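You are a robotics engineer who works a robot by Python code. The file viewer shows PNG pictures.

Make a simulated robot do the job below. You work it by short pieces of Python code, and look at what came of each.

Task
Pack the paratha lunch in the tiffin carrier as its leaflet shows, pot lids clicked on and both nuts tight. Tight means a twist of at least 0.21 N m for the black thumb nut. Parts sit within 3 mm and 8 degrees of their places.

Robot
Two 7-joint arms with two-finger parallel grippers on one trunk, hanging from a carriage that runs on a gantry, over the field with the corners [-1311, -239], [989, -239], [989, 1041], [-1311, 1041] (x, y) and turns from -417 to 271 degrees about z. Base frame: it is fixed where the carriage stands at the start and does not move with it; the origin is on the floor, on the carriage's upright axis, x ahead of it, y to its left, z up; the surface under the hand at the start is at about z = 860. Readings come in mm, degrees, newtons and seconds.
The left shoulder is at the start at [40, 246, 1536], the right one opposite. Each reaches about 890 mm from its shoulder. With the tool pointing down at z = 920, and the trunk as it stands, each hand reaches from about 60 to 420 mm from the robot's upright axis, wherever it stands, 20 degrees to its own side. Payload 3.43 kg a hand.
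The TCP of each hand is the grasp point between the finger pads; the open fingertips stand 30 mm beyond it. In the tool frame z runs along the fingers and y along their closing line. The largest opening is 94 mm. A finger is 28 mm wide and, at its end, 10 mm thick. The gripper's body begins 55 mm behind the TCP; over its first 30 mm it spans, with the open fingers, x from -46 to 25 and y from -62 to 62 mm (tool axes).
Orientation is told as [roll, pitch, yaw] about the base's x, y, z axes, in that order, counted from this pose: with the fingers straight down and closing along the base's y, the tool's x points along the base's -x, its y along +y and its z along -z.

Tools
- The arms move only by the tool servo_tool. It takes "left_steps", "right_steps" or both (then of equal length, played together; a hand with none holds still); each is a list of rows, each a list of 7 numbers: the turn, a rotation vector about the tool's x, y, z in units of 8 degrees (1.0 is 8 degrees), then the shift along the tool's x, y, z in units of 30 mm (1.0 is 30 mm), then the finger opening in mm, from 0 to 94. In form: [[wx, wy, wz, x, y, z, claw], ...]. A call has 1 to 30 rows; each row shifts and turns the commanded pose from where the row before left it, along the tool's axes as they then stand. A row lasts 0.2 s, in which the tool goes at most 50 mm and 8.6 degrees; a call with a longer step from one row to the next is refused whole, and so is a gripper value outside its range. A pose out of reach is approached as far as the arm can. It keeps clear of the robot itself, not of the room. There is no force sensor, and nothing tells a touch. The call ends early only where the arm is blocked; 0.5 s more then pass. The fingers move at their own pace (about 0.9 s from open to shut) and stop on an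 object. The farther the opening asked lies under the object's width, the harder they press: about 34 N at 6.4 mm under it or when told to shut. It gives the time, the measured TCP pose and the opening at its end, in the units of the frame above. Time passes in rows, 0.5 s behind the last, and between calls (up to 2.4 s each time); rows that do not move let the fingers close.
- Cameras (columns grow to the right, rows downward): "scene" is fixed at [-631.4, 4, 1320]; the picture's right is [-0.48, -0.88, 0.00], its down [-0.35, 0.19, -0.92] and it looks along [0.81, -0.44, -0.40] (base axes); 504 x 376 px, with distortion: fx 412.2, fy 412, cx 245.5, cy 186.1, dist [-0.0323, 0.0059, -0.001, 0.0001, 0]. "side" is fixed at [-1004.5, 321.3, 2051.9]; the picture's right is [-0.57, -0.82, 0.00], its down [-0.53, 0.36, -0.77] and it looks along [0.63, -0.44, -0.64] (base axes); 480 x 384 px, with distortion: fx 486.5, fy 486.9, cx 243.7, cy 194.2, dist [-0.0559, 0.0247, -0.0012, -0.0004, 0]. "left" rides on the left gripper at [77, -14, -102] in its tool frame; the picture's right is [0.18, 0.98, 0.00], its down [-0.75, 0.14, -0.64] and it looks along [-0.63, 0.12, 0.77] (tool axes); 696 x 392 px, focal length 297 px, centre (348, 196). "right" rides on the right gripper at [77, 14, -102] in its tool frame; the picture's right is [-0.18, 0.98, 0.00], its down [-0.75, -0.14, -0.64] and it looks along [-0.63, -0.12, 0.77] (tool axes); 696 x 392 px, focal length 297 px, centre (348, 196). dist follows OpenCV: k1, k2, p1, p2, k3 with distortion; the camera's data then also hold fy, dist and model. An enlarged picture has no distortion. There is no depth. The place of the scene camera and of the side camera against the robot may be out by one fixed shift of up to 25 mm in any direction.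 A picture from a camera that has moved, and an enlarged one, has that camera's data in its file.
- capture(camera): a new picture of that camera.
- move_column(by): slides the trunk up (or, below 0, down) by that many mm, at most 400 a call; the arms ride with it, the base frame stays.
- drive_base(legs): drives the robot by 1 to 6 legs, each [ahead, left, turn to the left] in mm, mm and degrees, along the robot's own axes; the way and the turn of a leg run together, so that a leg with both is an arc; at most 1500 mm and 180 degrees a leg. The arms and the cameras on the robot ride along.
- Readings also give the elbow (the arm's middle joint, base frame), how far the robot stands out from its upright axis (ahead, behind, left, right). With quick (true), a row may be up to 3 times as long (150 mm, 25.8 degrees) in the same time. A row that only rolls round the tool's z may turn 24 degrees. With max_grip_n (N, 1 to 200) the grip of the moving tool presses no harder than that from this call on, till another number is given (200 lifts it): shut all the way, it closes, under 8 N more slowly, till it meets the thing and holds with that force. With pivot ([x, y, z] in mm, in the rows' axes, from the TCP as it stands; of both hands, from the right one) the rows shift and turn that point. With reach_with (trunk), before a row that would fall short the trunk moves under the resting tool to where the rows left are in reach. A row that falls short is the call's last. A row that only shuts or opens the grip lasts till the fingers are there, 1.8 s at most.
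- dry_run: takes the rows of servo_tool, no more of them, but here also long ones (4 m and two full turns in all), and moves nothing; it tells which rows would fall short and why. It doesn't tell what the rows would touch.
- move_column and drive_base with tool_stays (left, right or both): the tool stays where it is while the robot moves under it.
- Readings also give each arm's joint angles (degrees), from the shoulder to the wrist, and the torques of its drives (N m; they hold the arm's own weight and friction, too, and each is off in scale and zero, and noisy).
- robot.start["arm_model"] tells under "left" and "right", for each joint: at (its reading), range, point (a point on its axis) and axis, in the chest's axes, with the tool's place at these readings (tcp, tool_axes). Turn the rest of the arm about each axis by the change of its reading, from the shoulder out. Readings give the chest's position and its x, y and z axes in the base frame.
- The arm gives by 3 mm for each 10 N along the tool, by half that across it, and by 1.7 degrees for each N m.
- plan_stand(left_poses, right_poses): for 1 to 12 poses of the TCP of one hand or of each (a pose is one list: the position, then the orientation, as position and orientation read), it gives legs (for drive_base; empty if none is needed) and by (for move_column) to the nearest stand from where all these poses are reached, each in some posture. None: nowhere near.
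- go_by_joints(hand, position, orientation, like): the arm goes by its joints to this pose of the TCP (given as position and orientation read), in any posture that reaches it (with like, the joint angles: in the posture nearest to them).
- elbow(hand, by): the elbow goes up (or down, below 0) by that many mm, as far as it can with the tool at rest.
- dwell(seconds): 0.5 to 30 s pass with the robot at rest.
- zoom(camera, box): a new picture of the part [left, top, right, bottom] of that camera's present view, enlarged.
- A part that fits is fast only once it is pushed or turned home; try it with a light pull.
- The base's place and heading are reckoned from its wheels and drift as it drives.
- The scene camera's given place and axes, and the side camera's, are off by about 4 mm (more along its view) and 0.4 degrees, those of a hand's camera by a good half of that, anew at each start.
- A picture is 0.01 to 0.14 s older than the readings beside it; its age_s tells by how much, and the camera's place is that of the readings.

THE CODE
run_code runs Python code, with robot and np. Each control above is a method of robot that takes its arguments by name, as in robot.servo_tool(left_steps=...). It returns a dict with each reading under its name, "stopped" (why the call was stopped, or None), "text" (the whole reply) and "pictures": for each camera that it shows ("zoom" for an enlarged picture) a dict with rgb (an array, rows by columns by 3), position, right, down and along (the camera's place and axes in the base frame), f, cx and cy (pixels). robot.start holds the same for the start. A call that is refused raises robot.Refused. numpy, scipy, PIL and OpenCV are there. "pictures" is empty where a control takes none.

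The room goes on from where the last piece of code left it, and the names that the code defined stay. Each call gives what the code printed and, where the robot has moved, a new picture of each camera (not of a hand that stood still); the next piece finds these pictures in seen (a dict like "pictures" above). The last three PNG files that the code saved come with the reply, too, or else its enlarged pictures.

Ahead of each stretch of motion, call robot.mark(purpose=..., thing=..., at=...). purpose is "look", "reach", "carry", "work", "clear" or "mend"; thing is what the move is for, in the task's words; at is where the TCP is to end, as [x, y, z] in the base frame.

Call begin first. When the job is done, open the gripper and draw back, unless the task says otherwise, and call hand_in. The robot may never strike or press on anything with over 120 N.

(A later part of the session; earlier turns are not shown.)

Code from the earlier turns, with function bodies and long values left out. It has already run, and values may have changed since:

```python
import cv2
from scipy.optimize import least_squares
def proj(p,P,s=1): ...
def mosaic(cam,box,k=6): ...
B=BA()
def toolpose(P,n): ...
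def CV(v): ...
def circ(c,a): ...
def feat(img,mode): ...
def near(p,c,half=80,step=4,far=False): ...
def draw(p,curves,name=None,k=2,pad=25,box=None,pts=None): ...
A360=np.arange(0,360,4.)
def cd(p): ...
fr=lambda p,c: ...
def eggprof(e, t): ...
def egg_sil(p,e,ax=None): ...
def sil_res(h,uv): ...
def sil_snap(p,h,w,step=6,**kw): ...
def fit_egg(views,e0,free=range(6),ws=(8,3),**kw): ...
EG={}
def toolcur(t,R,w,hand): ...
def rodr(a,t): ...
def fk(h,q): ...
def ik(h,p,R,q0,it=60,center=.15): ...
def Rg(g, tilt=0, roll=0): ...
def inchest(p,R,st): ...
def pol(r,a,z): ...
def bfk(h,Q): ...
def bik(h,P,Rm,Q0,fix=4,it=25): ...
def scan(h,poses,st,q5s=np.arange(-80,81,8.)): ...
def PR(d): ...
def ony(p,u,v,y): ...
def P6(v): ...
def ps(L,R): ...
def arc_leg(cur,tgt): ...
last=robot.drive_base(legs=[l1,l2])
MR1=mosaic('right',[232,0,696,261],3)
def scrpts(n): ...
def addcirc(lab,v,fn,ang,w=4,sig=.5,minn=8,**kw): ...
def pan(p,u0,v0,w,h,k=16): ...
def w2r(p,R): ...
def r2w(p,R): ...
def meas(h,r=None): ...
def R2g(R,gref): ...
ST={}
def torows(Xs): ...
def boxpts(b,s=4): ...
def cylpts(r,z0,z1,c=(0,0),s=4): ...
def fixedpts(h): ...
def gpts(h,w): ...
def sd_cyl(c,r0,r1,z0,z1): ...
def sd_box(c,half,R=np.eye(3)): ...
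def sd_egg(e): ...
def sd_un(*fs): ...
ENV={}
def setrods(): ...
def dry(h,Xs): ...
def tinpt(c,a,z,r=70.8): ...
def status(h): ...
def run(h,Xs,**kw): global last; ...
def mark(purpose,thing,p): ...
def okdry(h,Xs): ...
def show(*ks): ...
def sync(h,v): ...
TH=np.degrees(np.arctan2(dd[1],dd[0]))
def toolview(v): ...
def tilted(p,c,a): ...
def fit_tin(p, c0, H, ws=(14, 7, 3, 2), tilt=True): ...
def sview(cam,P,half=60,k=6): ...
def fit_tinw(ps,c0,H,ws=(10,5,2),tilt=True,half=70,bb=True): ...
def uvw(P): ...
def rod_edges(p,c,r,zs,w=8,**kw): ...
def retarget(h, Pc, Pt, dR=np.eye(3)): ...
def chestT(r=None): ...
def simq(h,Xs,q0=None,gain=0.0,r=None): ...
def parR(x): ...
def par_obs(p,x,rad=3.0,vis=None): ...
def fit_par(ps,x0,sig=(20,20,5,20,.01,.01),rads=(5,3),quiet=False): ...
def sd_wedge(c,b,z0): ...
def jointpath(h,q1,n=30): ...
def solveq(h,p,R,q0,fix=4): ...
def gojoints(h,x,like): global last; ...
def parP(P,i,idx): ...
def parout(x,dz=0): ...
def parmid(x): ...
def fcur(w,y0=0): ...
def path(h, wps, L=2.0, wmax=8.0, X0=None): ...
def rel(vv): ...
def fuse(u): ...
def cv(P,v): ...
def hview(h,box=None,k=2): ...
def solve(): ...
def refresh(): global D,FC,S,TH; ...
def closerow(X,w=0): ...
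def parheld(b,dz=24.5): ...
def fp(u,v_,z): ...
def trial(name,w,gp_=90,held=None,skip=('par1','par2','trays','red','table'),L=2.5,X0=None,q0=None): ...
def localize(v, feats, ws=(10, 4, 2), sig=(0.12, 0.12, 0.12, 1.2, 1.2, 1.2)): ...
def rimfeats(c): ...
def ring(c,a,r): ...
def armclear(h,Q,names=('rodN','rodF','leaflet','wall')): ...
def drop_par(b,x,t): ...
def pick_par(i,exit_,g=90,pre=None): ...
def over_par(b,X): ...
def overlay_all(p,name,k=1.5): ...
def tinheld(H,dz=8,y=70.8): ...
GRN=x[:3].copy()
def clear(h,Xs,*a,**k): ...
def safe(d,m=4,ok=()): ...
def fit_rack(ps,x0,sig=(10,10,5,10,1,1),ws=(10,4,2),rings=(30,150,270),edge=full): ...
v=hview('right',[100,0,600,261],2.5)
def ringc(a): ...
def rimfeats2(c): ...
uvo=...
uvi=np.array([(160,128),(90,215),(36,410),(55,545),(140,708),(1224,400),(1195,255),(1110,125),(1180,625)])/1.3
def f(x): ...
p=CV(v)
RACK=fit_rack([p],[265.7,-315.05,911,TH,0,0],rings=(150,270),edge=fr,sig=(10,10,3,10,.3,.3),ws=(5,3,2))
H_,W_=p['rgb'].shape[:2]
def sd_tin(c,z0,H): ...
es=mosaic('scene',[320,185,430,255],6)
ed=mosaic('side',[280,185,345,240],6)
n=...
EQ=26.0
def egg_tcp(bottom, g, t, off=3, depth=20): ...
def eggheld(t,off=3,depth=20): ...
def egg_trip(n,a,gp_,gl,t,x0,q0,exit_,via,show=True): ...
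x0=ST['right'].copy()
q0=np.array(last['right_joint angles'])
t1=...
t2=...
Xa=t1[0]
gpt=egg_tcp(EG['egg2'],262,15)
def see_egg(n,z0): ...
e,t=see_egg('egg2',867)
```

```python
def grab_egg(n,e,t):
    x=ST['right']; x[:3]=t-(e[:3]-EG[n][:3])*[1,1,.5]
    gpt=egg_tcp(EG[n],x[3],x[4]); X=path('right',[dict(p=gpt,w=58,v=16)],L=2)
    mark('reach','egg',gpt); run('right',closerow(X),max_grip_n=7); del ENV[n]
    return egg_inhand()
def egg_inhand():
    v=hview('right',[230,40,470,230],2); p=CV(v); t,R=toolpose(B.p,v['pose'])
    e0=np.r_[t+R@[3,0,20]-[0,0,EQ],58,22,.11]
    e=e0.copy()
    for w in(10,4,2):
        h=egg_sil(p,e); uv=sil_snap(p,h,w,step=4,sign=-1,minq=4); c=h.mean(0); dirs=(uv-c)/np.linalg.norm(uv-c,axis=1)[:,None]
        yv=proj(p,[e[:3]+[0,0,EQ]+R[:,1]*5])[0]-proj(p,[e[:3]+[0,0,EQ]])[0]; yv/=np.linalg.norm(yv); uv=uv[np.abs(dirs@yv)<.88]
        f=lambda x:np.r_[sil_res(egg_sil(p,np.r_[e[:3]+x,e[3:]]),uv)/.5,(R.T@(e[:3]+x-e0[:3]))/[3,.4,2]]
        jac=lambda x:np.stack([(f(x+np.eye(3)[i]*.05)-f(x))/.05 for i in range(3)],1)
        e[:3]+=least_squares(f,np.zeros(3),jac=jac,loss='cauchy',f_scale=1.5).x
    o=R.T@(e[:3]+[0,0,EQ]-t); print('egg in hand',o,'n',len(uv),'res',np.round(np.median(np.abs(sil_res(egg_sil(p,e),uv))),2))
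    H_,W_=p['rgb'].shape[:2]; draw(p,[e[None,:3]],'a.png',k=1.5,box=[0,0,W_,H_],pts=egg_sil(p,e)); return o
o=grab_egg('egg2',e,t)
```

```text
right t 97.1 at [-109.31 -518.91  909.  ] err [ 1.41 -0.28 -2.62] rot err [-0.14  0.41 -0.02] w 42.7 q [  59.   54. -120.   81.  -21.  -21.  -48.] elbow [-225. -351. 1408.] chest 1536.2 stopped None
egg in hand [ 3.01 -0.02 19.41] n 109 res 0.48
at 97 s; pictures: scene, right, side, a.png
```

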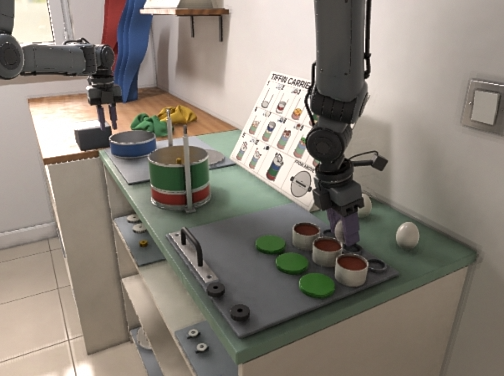

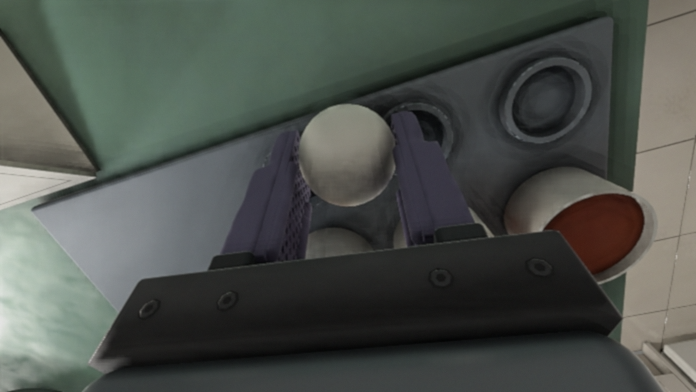

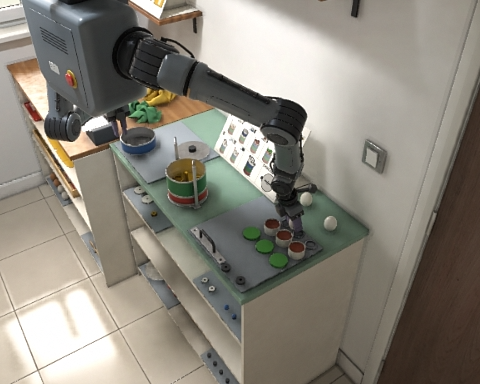

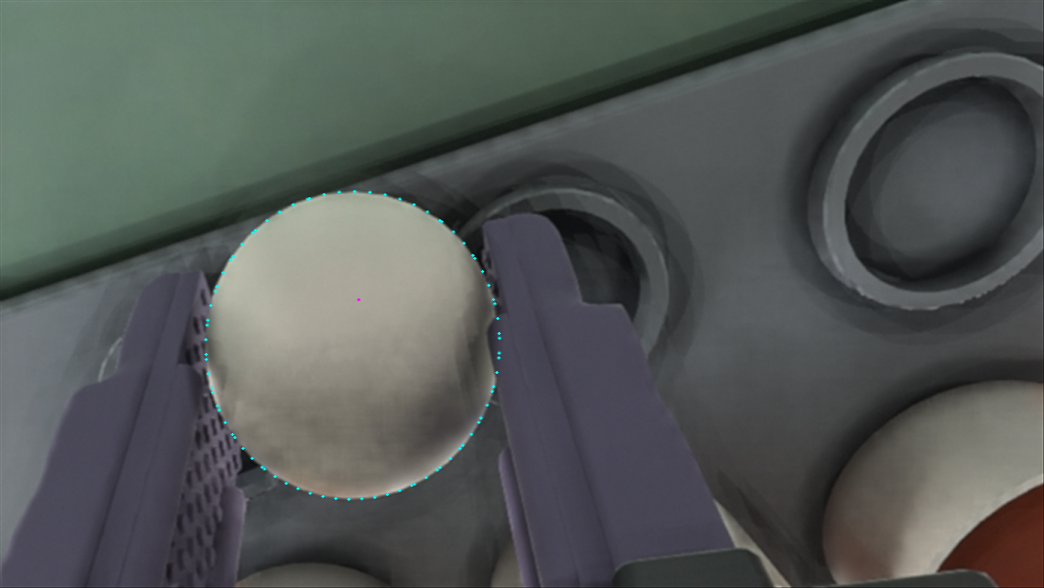

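```python
ST['right'][:3]+=[.9,0,-1.2]
def robust_loc(v,c):
    # coarse search over the hand's shift for the rim's edges, then refine
    n='e_'+v['pose']; img=v['rgb'].astype(np.float32); ch=feat(cv2.GaussianBlur(img,(0,0),1.5),'chroma'); lg=feat(cv2.GaussianBlur(img,(0,0),1.5),'log')
    G=0
    for a,s in((ch,1),(lg,.6)):
        G=G+s*np.sqrt((cv2.Sobel(a,cv2.CV_32F,1,0)**2+cv2.Sobel(a,cv2.CV_32F,0,1)**2).sum(2))
    G=cv2.GaussianBlur(np.minimum(G,60).astype(np.float32),(0,0),1.2); B.p[n]=np.zeros(6); p=CV(v)
    P=np.vstack([circ([*c[:3],73],near(p,c,150,3,far=True)),circ([*c[:3],70.05],np.arange(0,360,3.))]); best=(-1,None); g=np.arange(-3,3.1,.4); H,W=G.shape
    for dx in g:
        for dy in g:
            for dz in g:
                uv=proj(p,P-[dx,dy,dz]); m=(uv[:,0]>0)&(uv[:,0]<W-1)&(uv[:,1]>0)&(uv[:,1]<H-1)
                s=G[uv[m,1].round().astype(int),uv[m,0].round().astype(int)].sum()/len(P)-.15*(dx*dx+dy*dy+dz*dz)
                if s>best[0]: best=(s,[dx,dy,dz])
    B.p[n]=np.r_[0,0,0,best[1]]; localize(v,rimfeats(c)+rimfeats2(c)[1:],ws=(3,2))
def egg_over(a,gl,via,o,t=15,dz=17):
    T=egg_tcp(ringc(a),gl,t,o[0],o[2])
    X=path('right',[dict(d=[0,0,55],v=22)]+via+[dict(p=T+[0,0,78],g=gl,v=30),dict(p=T+[0,0,dz],v=16)],L=2.5)
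    d=clear('right',X,eggheld(t,o[0],o[2]),thr=12,sub=2,skip=('table','trays'),wfix=44); Q,e=simq('right',X); armclear('right',Q)
    if not(safe(d,4) and okdry('right',X)): return
    mark('carry','egg',T); run('right',X)
    return egg_meas(a)
def egg_meas(a):
    o=egg_inhand(); v=hview('right',[60,0,640,261],2); robust_loc(v,GRN); p=CV(v); t,R=toolpose(B.p,v['pose'])
    b=t+R@o-[0,0,EQ]; print('egg bottom - ring',b-ringc(a))
    H_,W_=p['rgb'].shape[:2]; draw(p,[circ([*GRN,73],A360),circ([*GRN,70],A360),circ([*RACK[:2],RACK[2]+54.3,4.5],A360[::4])]+[circ([*(ringc(a)+[0,0,6.7]),16.3],A360) for a in(30,150,270)],'b.png',k=1.3,box=[0,0,W_,H_],pts=egg_sil(p,np.r_[b,58,22,.11])); return b
b=egg_over(270,270+TH,[dict(p=[90,-470,1030]),dict(p=fp(-10,-95,1047))],o)
```

```text
rows 20 clear: held-green 6.7@992, tip-green 6.7@999, fin-green 10.9@972
forearm {'rodN': 62, 'rodF': 62} q end [  61.    5. -119.   94.  -65.  -45.   17.] elbow [  44. -418. 1360.]
right t 101.4 at [ 262.42 -349.48  970.8 ] err [ 0.08 -1.36 -1.11] rot err [-0.19  0.12 -0.16] w 42.7 q [  61.    6. -118.   94.  -66.  -46.   17.] elbow [  42. -414. 1354.] chest 1535.7 stopped None
egg in hand [ 3.01 -0.08 19.3 ] n 100 res 0.34
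loc [ 0.11 -0.04  0.   -0.64  0.74  0.47] n [40, 77, 84] res 0.23 tcp [ 262.53 -348.23  970.29]
egg bottom - ring [ 0.2  -0.11 15.5 ]
at 101 s; pictures: scene, right, side, a.png, b.png
```

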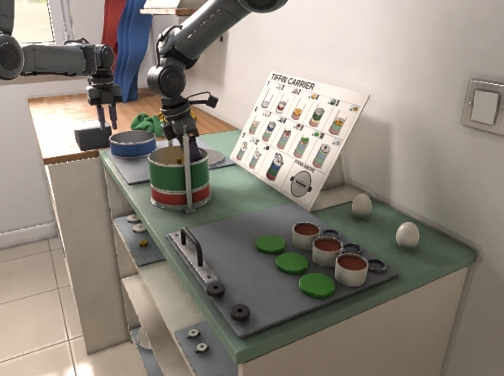

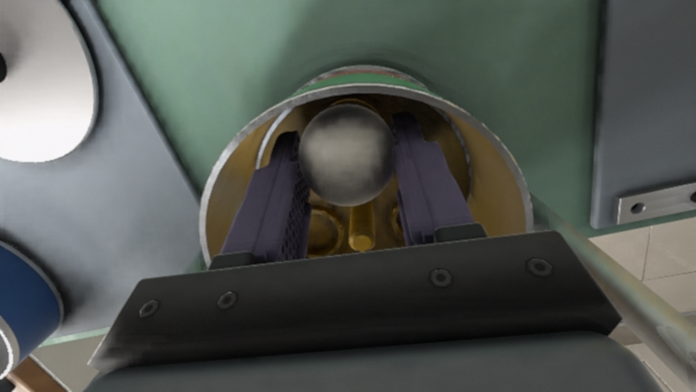

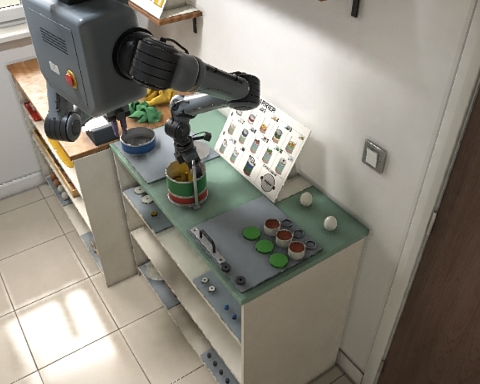

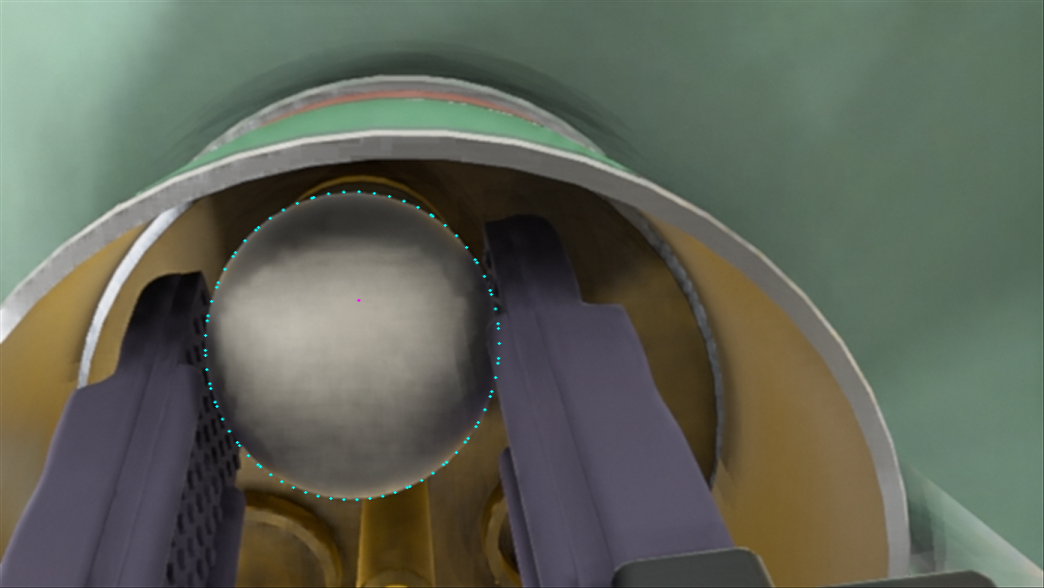

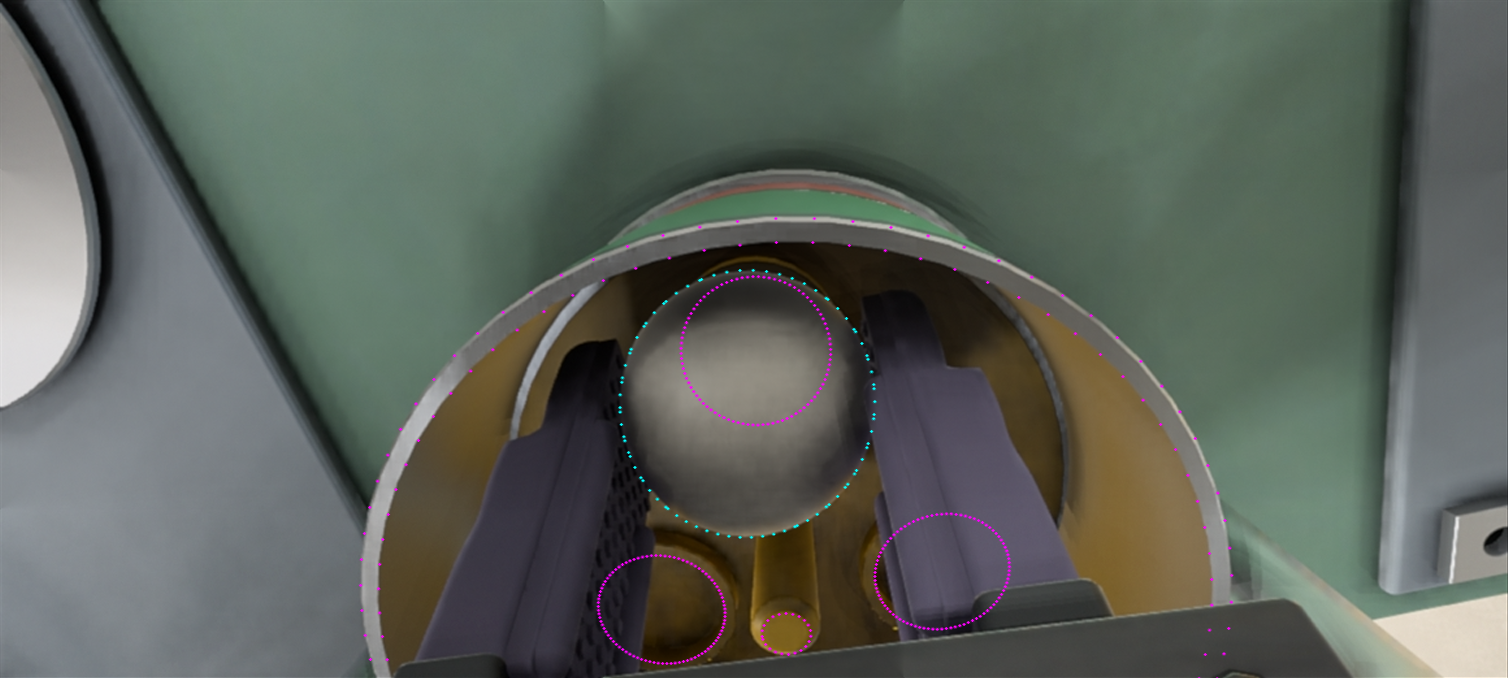

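```python
EGP={}
def egg_check(p,a,ws=(8,4,2),yv=None):
    e=np.r_[ringc(a),58,22,.11]; e0=e.copy()
    for w in ws:
        h=egg_sil(p,e); uv=sil_snap(p,h,w,step=4,minq=3)
        f=lambda x:np.r_[sil_res(egg_sil(p,np.r_[e[:3]+x,e[3:]]),uv)/.5,(e[:3]+x-e0[:3])/[5,5,.7]]
        jac=lambda x:np.stack([(f(x+np.eye(3)[i]*.05)-f(x))/.05 for i in range(3)],1)
        e[:3]+=least_squares(f,np.zeros(3),jac=jac,loss='cauchy',f_scale=1).x
    print('egg',a,'off',e[:3]-ringc(a),'n',len(uv),'res',np.round(np.median(np.abs(sil_res(egg_sil(p,e),uv))),2)); return e
def egg_set(a,b):
    d=ringc(a)-b+[0,0,.1]
    X=path('right',[dict(d=[d[0],d[1],d[2]+5],v=8),dict(d=[0,0,-5],v=4)],L=1.5); run('right',closerow(X,51))
    v=hview('right',[60,0,640,261],2); robust_loc(v,GRN); p=CV(v); t,R=toolpose(B.p,v['pose']); ST['right'][:3]+=.5*(t-ST['right'][:3])
    EGP[a]=egg_check(p,a); ENV['egg@%d'%a]=sd_egg(EGP[a])
    H_,W_=p['rgb'].shape[:2]; draw(p,[circ([*GRN,70],A360)],'b.png',k=1.3,box=[0,0,W_,H_],pts=np.vstack([egg_sil(p,np.r_[ringc(k),58,22,.11]) for k in EGP]))
egg_set(270,b)
```

```text
right t 102.9 at [ 262.32 -349.98  956.2 ] err [ 0.19 -1.96 -0.32] rot err [-0.09  0.11 -0.16] w 50.6 q [  60.    5. -119.   91.  -62.  -46.   14.] elbow [  44. -411. 1353.] chest 1535.7 stopped None
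loc [ 0.1  -0.02 -0.    0.68  1.2  -0.46] n [31, 70, 74] res 0.34 tcp [ 262.82 -348.38  955.29]
egg 270 off [ 1.39  0.39 -1.85] n 143 res 0.21
at 103 s; pictures: scene, right, side, b.png
```

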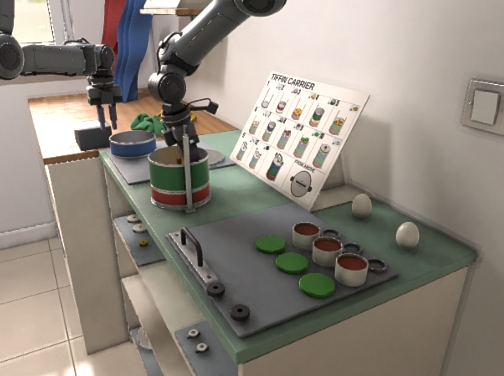

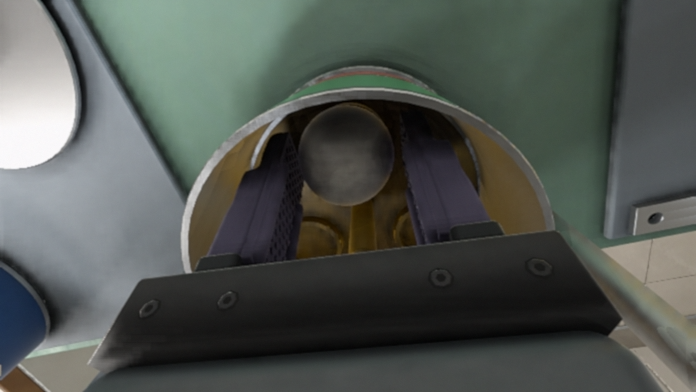

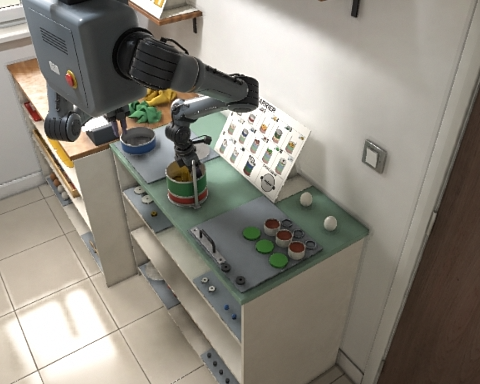

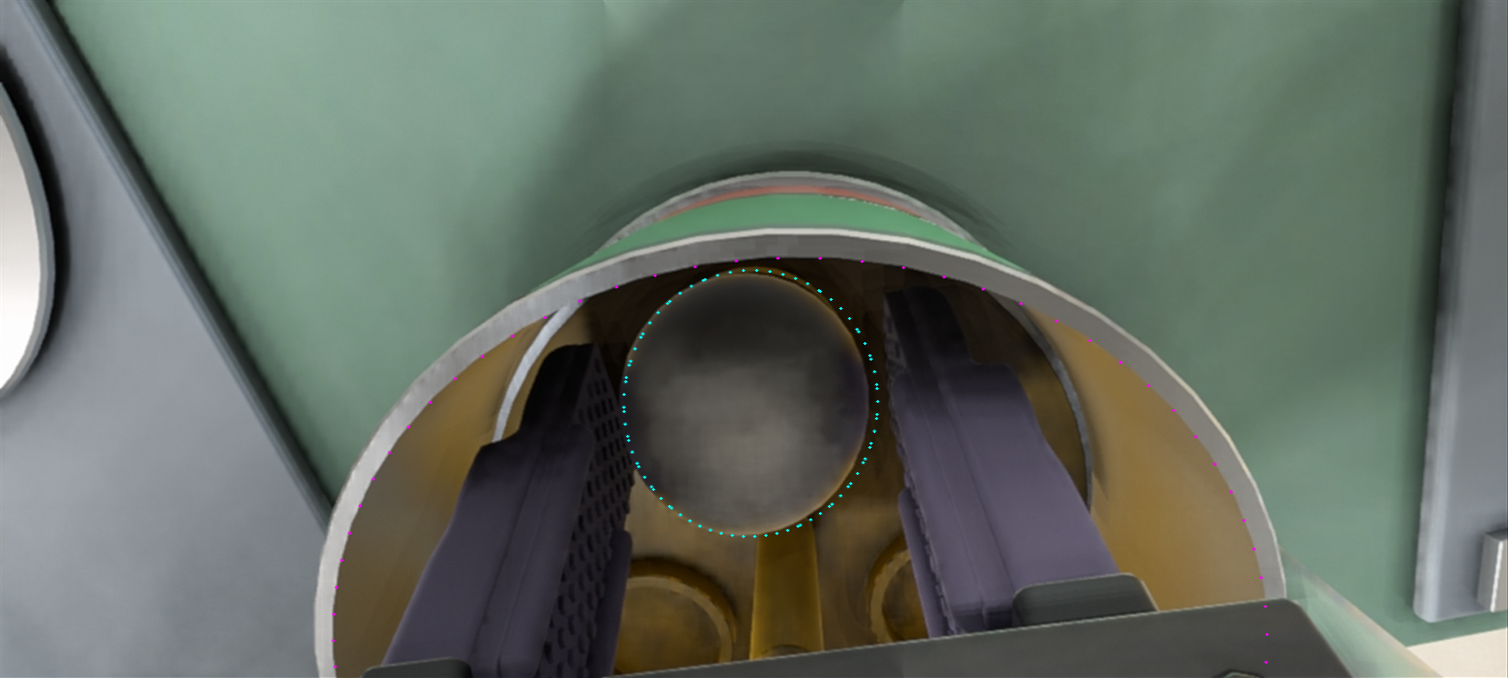

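```python
def egg_reach(n,gp_,exit_,off=(20,30),t=15):
    gpt=egg_tcp(EG[n],gp_,t)
    X=path('right',exit_+[dict(p=gpt+[off[0],off[1],75],g=gp_,t=t,r=0),dict(p=gpt+[0,0,48],v=25)],L=2.5); X[7:,6]=64
    d=clear('right',X,thr=12,sub=2); Q,e=simq('right',X); armclear('right',Q)
    if not(safe(d,1.5) and okdry('right',X)): return
    mark('reach','egg',gpt); run('right',X); return see_egg(n,EG[n][2])
e,t=egg_reach('egg3',235,[dict(d=[0,2,66],v=22),dict(p=fp(-20,-105,1037)),dict(p=[80,-480,1030],g=250)])
dv=sview('side',circ([*GRN,80],A360)); sv=sview('scene',circ([*GRN,80],A360))
draw(CV(dv),[circ([*GRN,70],A360)],'b.png',k=4,pts=egg_sil(CV(dv),np.r_[ringc(270),58,22,.11]))
```

```text
rows 19 clear: tip-egg@270 2.0@967, tip-green 3.1@1003, fin-egg@270 7.2@958, fin-green 8.8@958, tip-rack 11.8@958
forearm {'rodN': 51, 'rodF': 51} q end [  66.   47. -120.   61.  -35.   -8.  -24.] elbow [-193. -386. 1422.]
right t 107.1 at [-174.53 -623.9   952.2 ] err [-0.96  0.03  0.73] rot err [ 0.06  0.08 -0.04] w 63.8 q [  66.   48. -119.   62.  -35.   -8.  -24.] elbow [-192. -387. 1422.] chest 1536.1 stopped None
egg3 [-178.21 -630.4   857.92   58.     22.      0.11] 0.01232336584309561 [-0.01  0.14 -1.01]
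tcp [-174.21 -623.64  951.7 ] [-0.63  0.29  0.24]
at 107 s; pictures: scene, right, side, a.png, b.png
```

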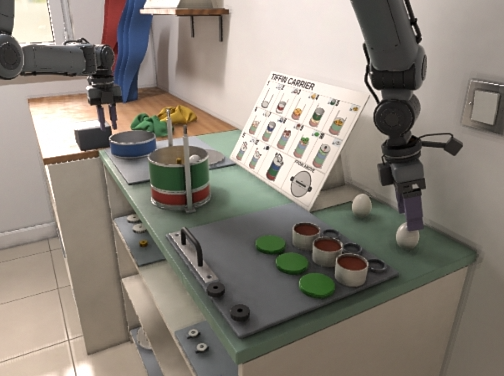

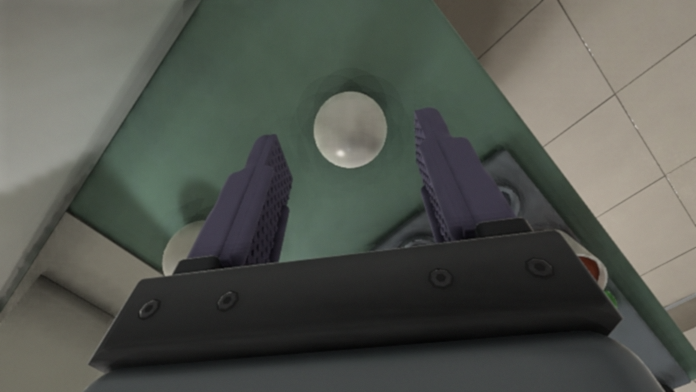

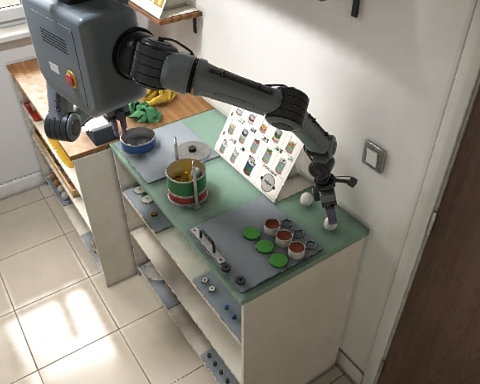

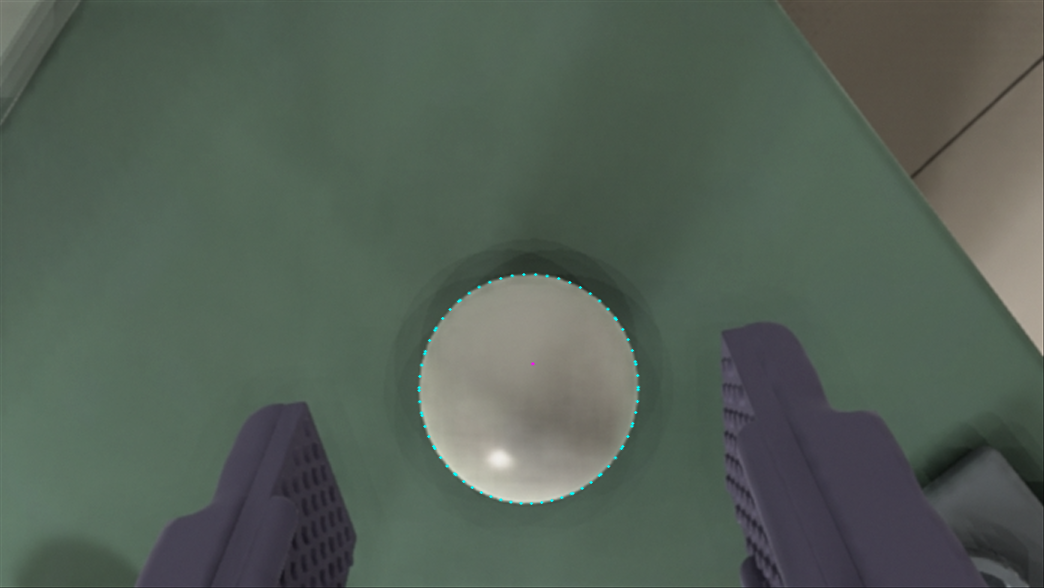

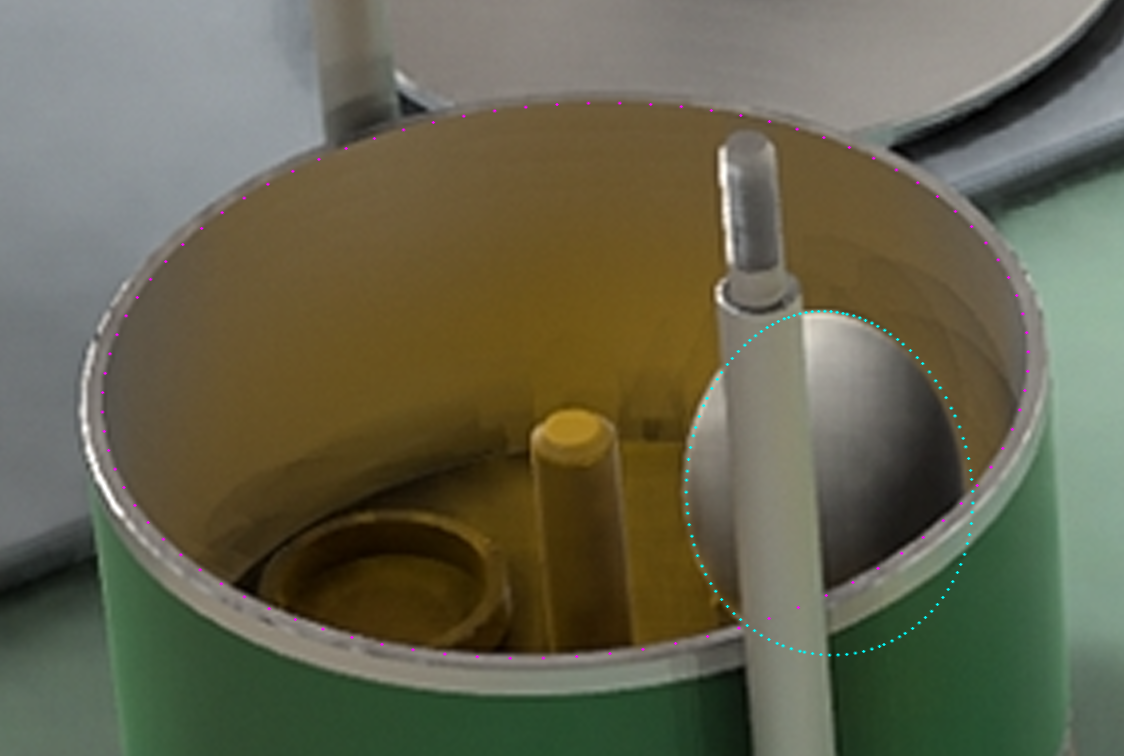

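```python
import inspect
print(list(ENV.keys()))
o=grab_egg('egg3',e,t); print(o)
```

```text
['rodF', 'rodN', 'base', 'red', 'green', 'blue', 'cover', 'table', 'trays', 'wall', 'leaflet', 'pot1', 'pot2', 'pot3', 'lid1', 'lid2', 'lid3', 'egg1', 'egg3', 'nut1', 'nut2', 'handle', 'pars', 'rack', 'egg@270']
right t 109.7 at [-173.43 -623.4   902.6 ] err [ 0.14  0.53 -0.87] rot err [-0.3   0.09  0.01] w 43.2 q [  59.   41. -118.   49.  -30.   -4.  -25.] elbow [-160. -387. 1382.] chest 1536.1 stopped None
egg in hand [ 2.74 -0.12 19.99] n 102 res 0.25
[ 2.74 -0.12 19.99]
at 110 s; pictures: scene, right, side, a.png
```

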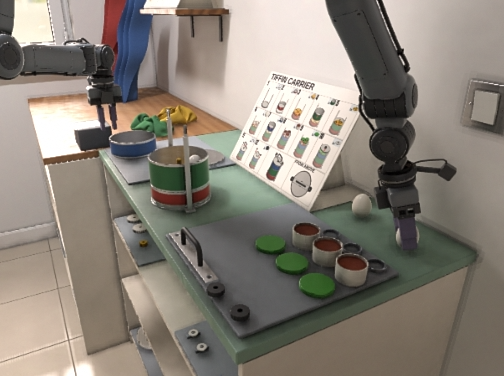

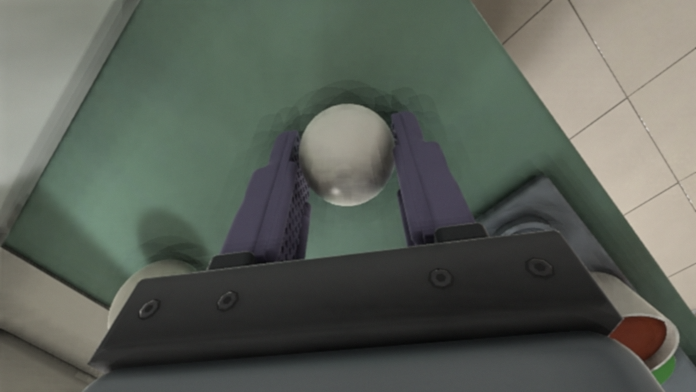

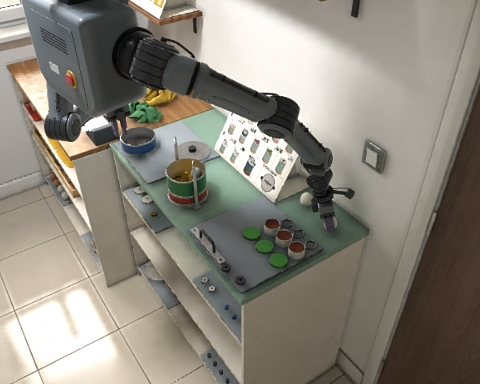

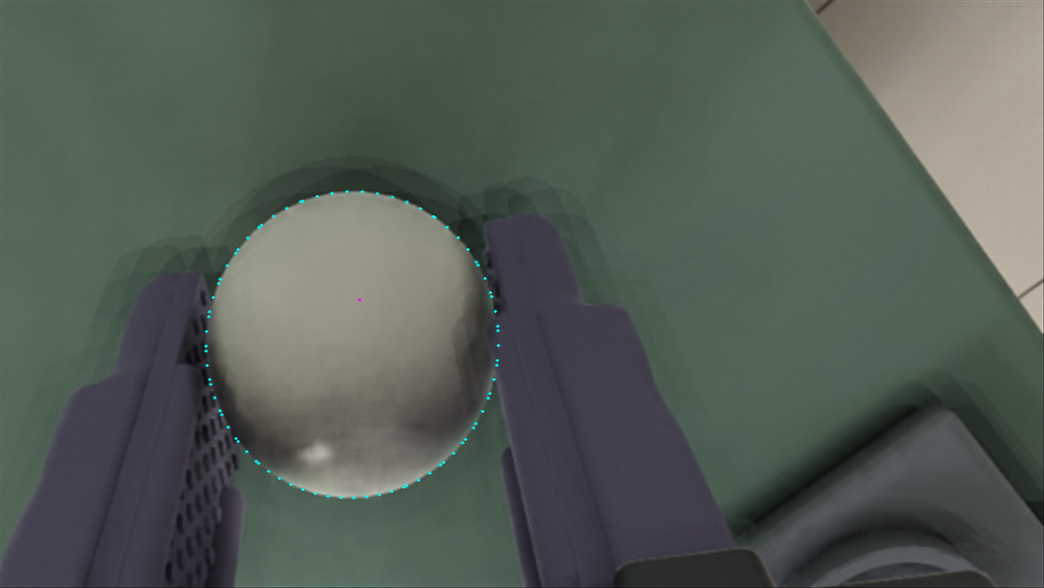

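```python
b=egg_over(150,150+TH,[dict(p=[60,-480,1040],g=195),dict(p=fp(-15,-95,1050),g=160)],o); print(b, ringc(150))
```

```text
rows 24 clear: tip-green 6.5@1000, held-green 6.7@974, fin-green 10.7@973
forearm {'rodN': 72, 'rodF': 53} q end [  65.    2. -121.   89.  -69.  -14.  137.] elbow [  65. -420. 1377.]
right t 114.9 at [ 238.43 -296.68  972.7 ] err [-0.25 -0.83  0.15] rot err [ 0.04  0.22 -0.11] w 42.8 q [  65.    2. -122.   89.  -68.  -14.  137.] elbow [  67. -422. 1375.] chest 1536.1 stopped None
egg in hand [ 2.64 -0.12 19.88] n 106 res 0.23
loc [-0.08 -0.06  0.   -0.01  0.44 -0.09] n [48, 86, 86] res 0.27 tcp [ 239.08 -296.41  970.89]
egg bottom - ring [ 0.41 -0.74 15.43]
[ 232.76 -292.    926.37] [ 232.35 -291.26  910.95]
at 115 s; pictures: scene, right, side, a.png, b.png
```

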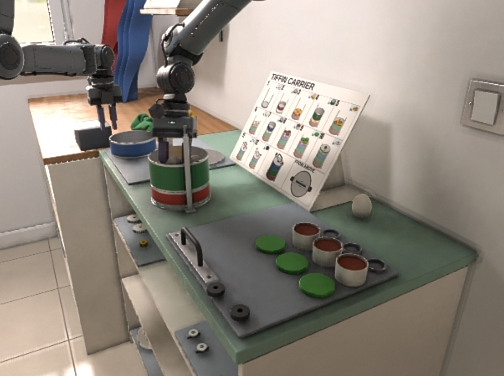

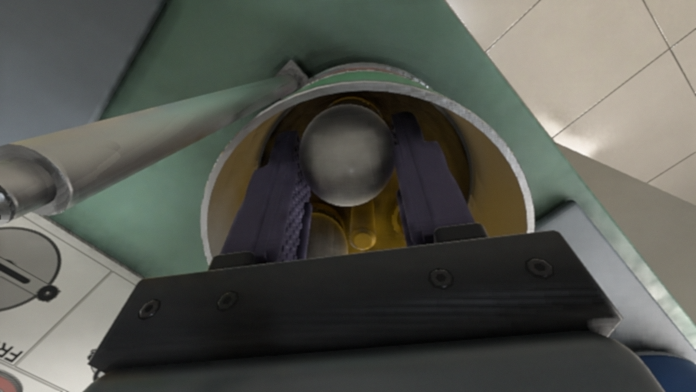

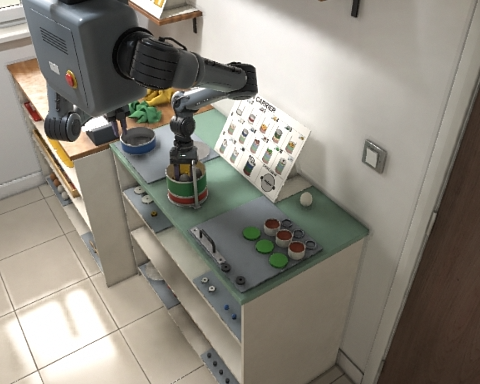

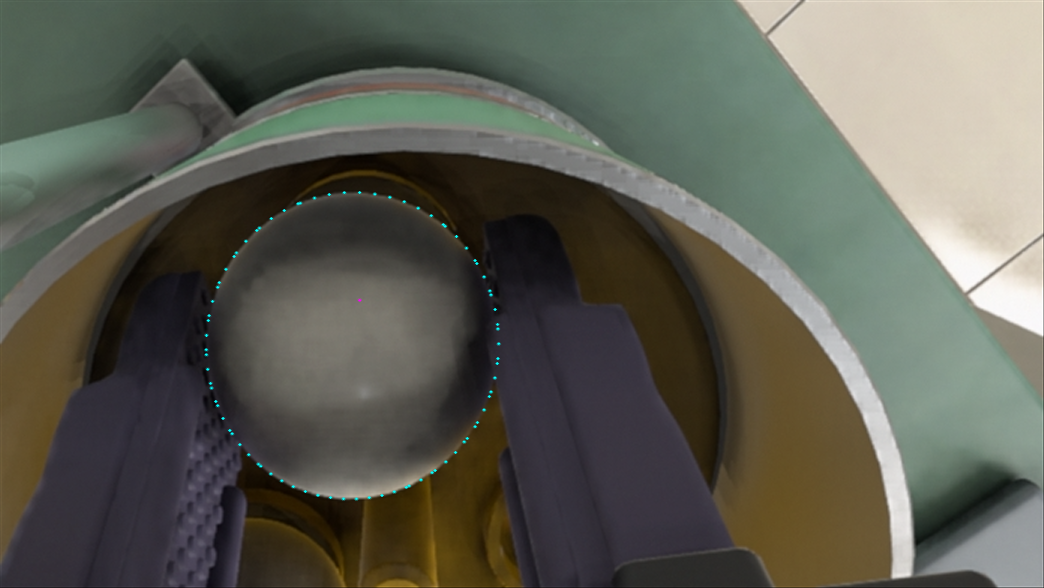

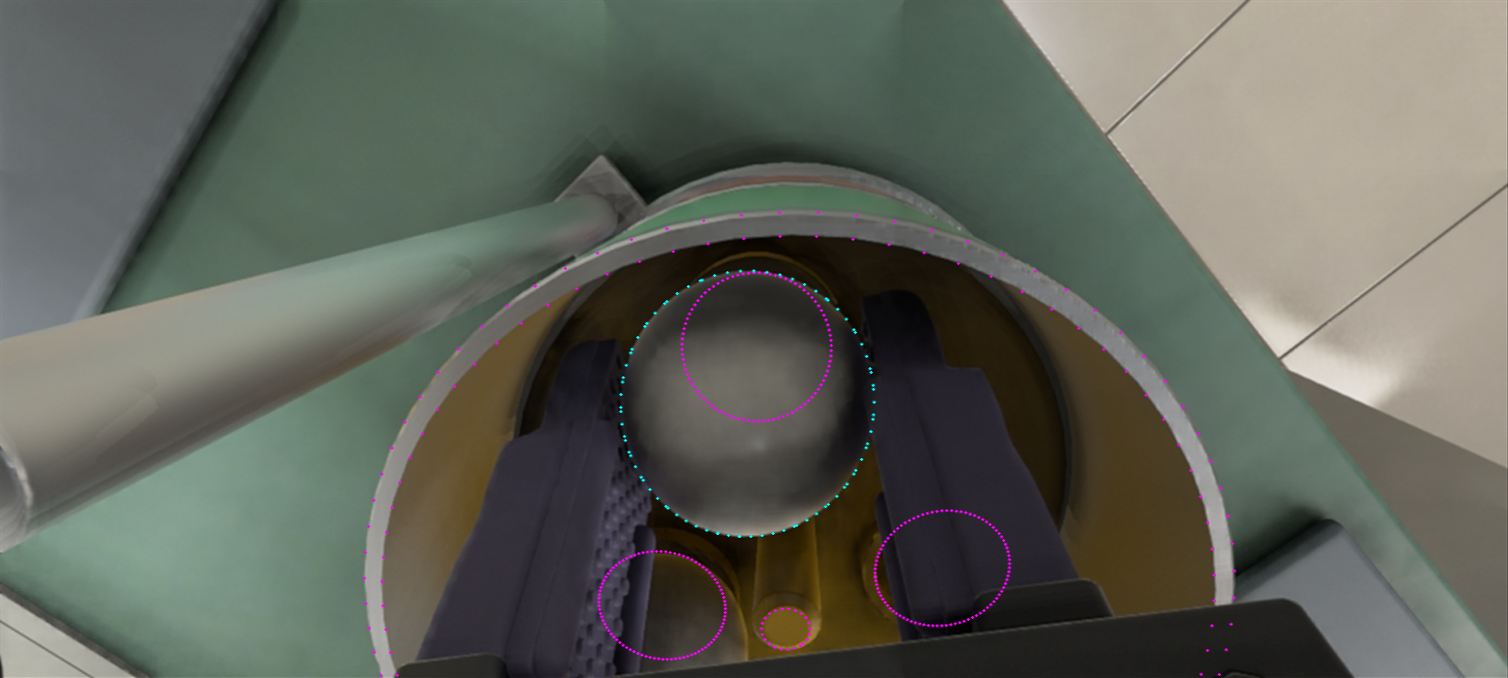

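```python
egg_set(150,b+[0,0,.8])
```

```text
right t 117.0 at [ 238.73 -295.28  956.2 ] err [ 0.46 -0.17 -0.23] rot err [ 0.04  0.22 -0.11] w 54.4 q [  63.    1. -123.   86.  -67.  -14.  135.] elbow [  67. -412. 1370.] chest 1536.1 stopped None
loc [-0.09 -0.06  0.   -0.1   0.07 -1.06] n [38, 76, 76] res 0.33 tcp [ 239.17 -295.56  954.58]
egg 150 off [ 0.78 -0.13 -1.67] n 154 res 0.19
at 117 s; pictures: scene, right, side, b.png
```

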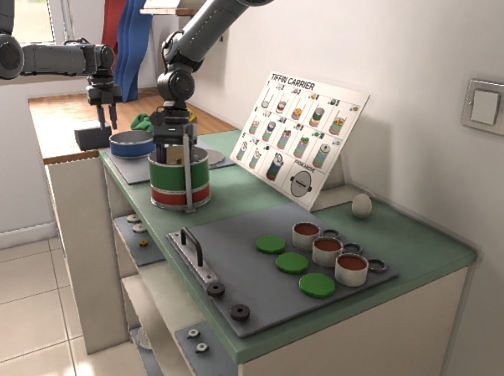

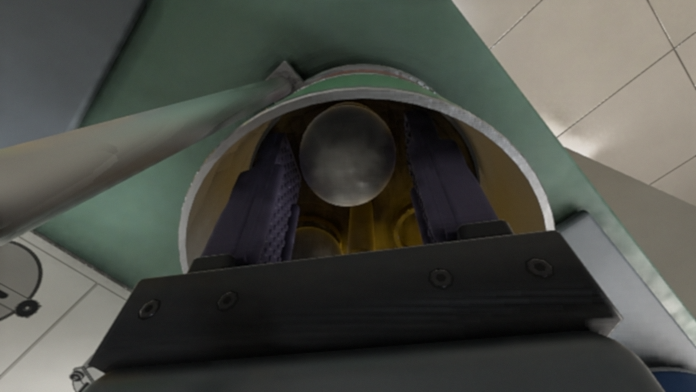

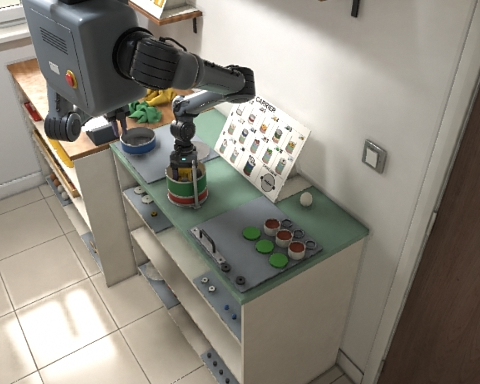

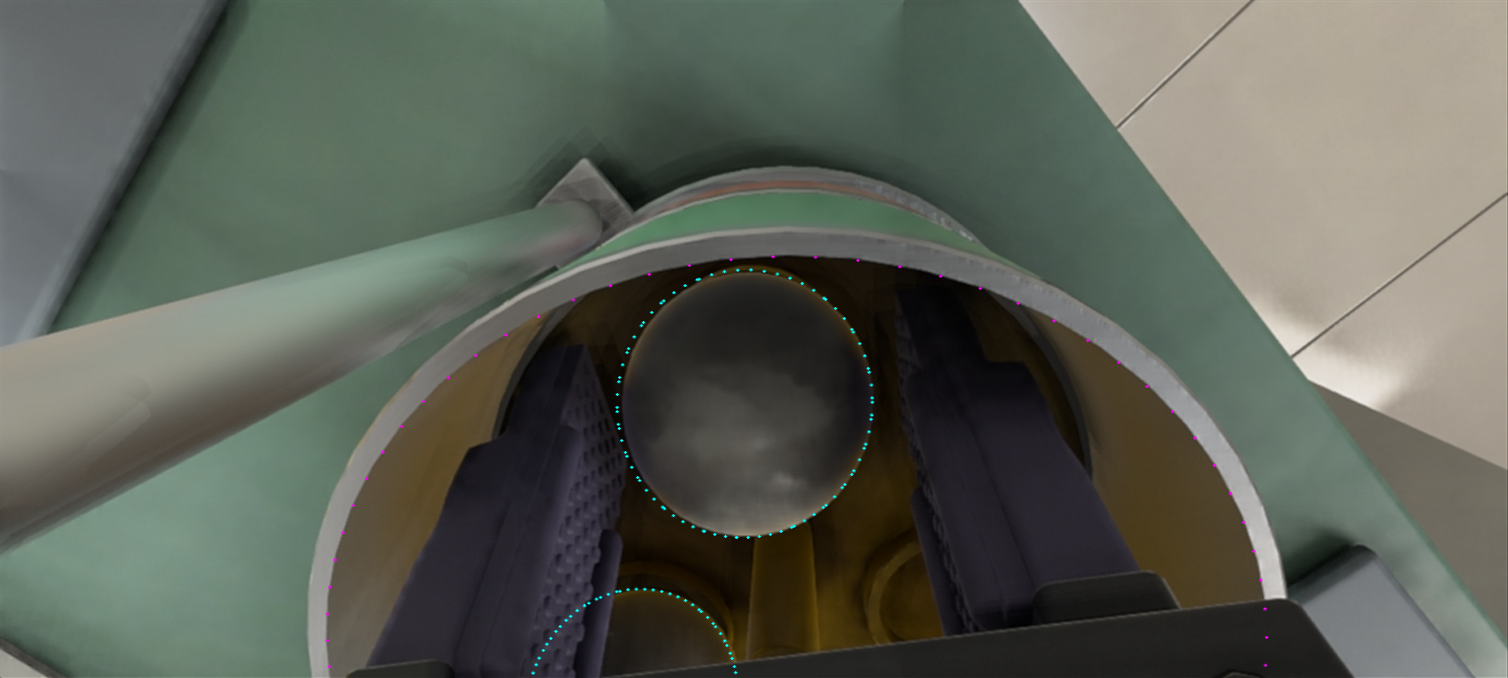

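```python
gpt=egg_tcp(EG['egg1'],280,15); print(gpt)
ex_=[dict(d=[0,0,70],v=25),dict(p=fp(-15,-95,1045),g=165),dict(p=[80,-470,1040],g=215),dict(p=[-30,-530,1010],g=258)]
X=path('right',ex_+[dict(p=gpt+[-3,25,75],g=280,t=15,r=0),dict(p=gpt+[0,0,48],v=25)],L=2.5); X[7:,6]=64
d=clear('right',X,thr=25,sub=2); Q,e_=simq('right',X); armclear('right',Q); print(e_.max(), okdry('right',X))
# grasp itself
X2=path('right',[dict(p=gpt,w=58,v=16)],L=2,X0=X[-1]); clear('right',X2,thr=25)
```

```text
[ -33.27 -636.6   903.4 ]
rows 24 clear: tip-egg@150 3.2@961, tip-green 4.6@958, fin-egg@150 8.0@958, fin-green 8.5@958, tip-rodN 11.2@958, tip-rack 11.5@958, fin-rodN 18.0@958, tip-egg1 18.8@951, fin-egg@270 21.0@958, tip-egg@270 21.0@958, body-rodN 21.6@958, fin-leaflet 23.9@951, body-leaflet 24.2@951, fin-rack 24.2@958
forearm {'rodN': 59, 'rodF': 40, 'leaflet': 72} q end [  71.   39. -127.   67.  -27.   -6.  -55.] elbow [-147. -416. 1428.]
0.19467690249520128 True
rows 5 clear: tip-egg1 6.7@906, fin-egg1 9.7@903, tip-table 11.8@903, body-leaflet 24.2@950, fin-leaflet 25.0@950
at 117 s; pictures: scene, side
```

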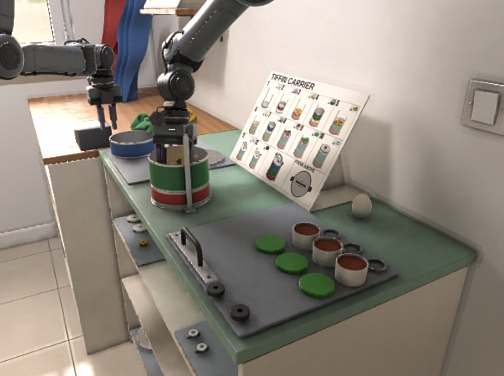

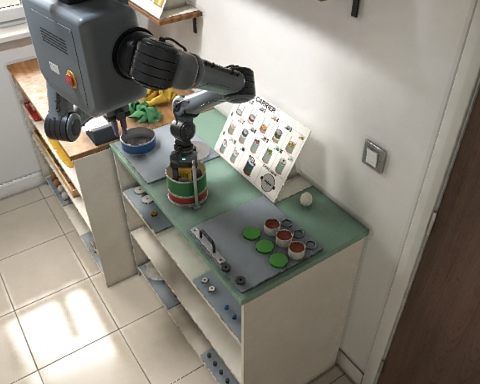

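```python
e,t=egg_reach('egg1',280,ex_,off=(-3,25))
```

```text
rows 24 clear: tip-egg@150 3.2@961, tip-green 4.6@958, fin-egg@150 8.0@958, fin-green 8.5@958, tip-rodN 11.2@958, tip-rack 11.5@958
forearm {'rodN': 59, 'rodF': 40, 'leaflet': 72} q end [  71.   39. -127.   67.  -27.   -6.  -55.] elbow [-147. -416. 1428.]
right t 122.3 at [ -34.84 -636.42  952.8 ] err [-1.57  0.18  1.4 ] rot err [ 0.03 -0.19  0.04] w 63.8 q [  69.   40. -122.   67.  -29.   -7.  -59.] elbow [-153. -409. 1421.] chest 1536.6 stopped None
egg1 [ -32.56 -644.55  858.25   58.     22.      0.11] 0.014021428466138764 [-0.7 -0.  -0.6]
tcp [ -34.59 -637.    951.89] [-1.32 -0.4   0.49]
at 122 s; pictures: scene, right, side, a.png
```

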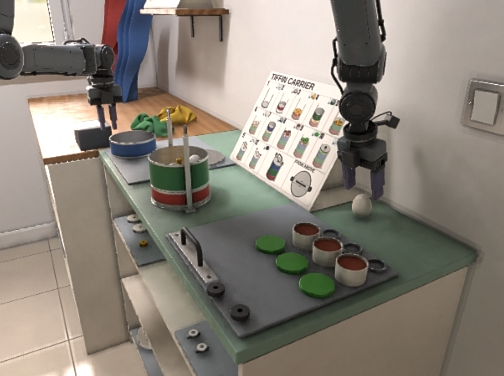

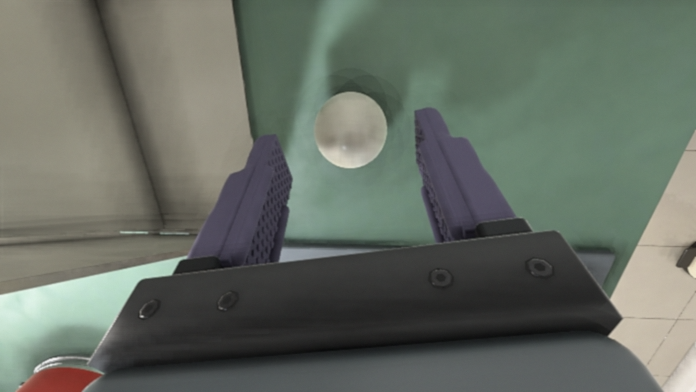

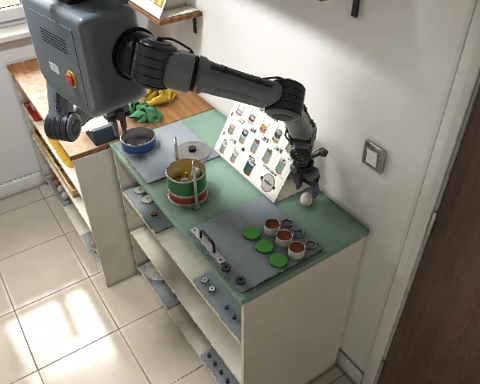

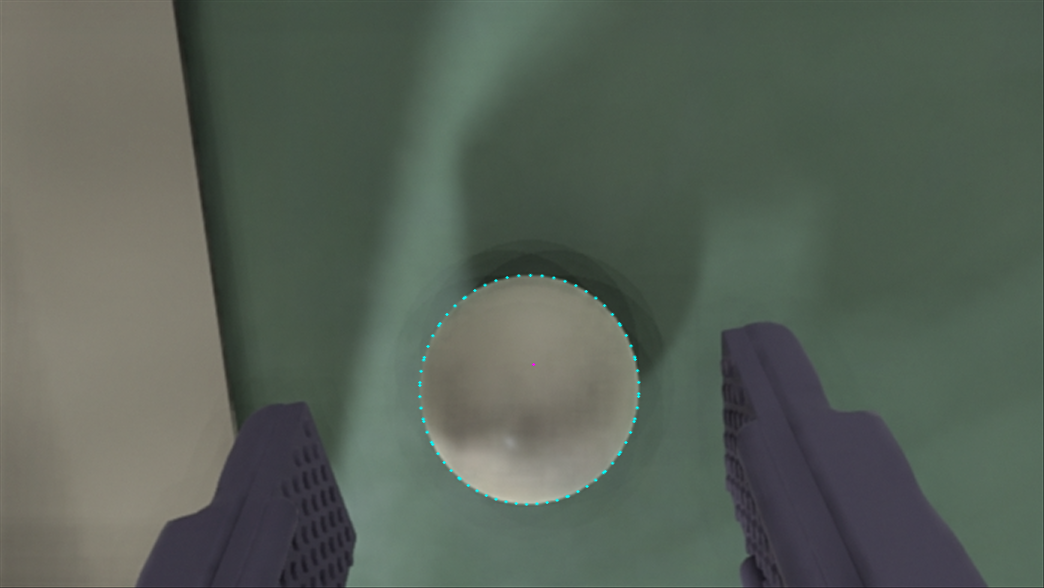

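```python
o=grab_egg('egg1',e,t); print(o)
via=[dict(p=[-25,-520,1000],g=295),dict(p=[110,-450,1040],g=335),dict(p=fp(15,-85,1050),g=375)]
T=egg_tcp(ringc(30),390+TH,15,o[0],o[2])
X=path('right',[dict(d=[0,0,55],v=22)]+via+[dict(p=T+[0,0,78],g=390+TH,v=30),dict(p=T+[0,0,17],v=16)],L=2.5)
d=clear('right',X,eggheld(15,o[0],o[2]),thr=25,sub=2,skip=('table','trays'),wfix=44); Q,e_=simq('right',X); armclear('right',Q); print(okdry('right',X))
```

```text
right t 125.2 at [ -32.13 -635.12  903.2 ] err [ 1.13  1.48 -0.2 ] rot err [-0.3  -0.05  0.19] w 42.1 q [  62.   34. -122.   55.  -25.   -4.  -60.] elbow [-123. -406. 1383.] chest 1536.6 stopped None
egg in hand [ 3.22 -0.15 20.04] n 98 res 0.03
[ 3.22 -0.15 20.04]
rows 25 clear: held-green 7.2@974, tip-green 7.4@974, fin-green 11.6@972, tip-rodF 12.8@972, held-rack 12.9@981, fin-rodF 18.8@974, cam-rodF 18.9@972, held-rodF 20.5@1029, tip-egg@270 21.6@972, body-rodF 22.0@972, fin-egg@270 22.4@972, tip-egg@150 22.4@972, tip-rack 23.1@972, fin-egg@150 23.2@972, fin-rack 23.3@972, body-leaflet 23.6@951
forearm {'rodN': 53, 'rodF': 72, 'leaflet': 55} q end [  67.   10. -126.   99.  -37.  -22. -114.] elbow [  16. -435. 1390.]
True
at 125 s; pictures: scene, right, side, a.png
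```

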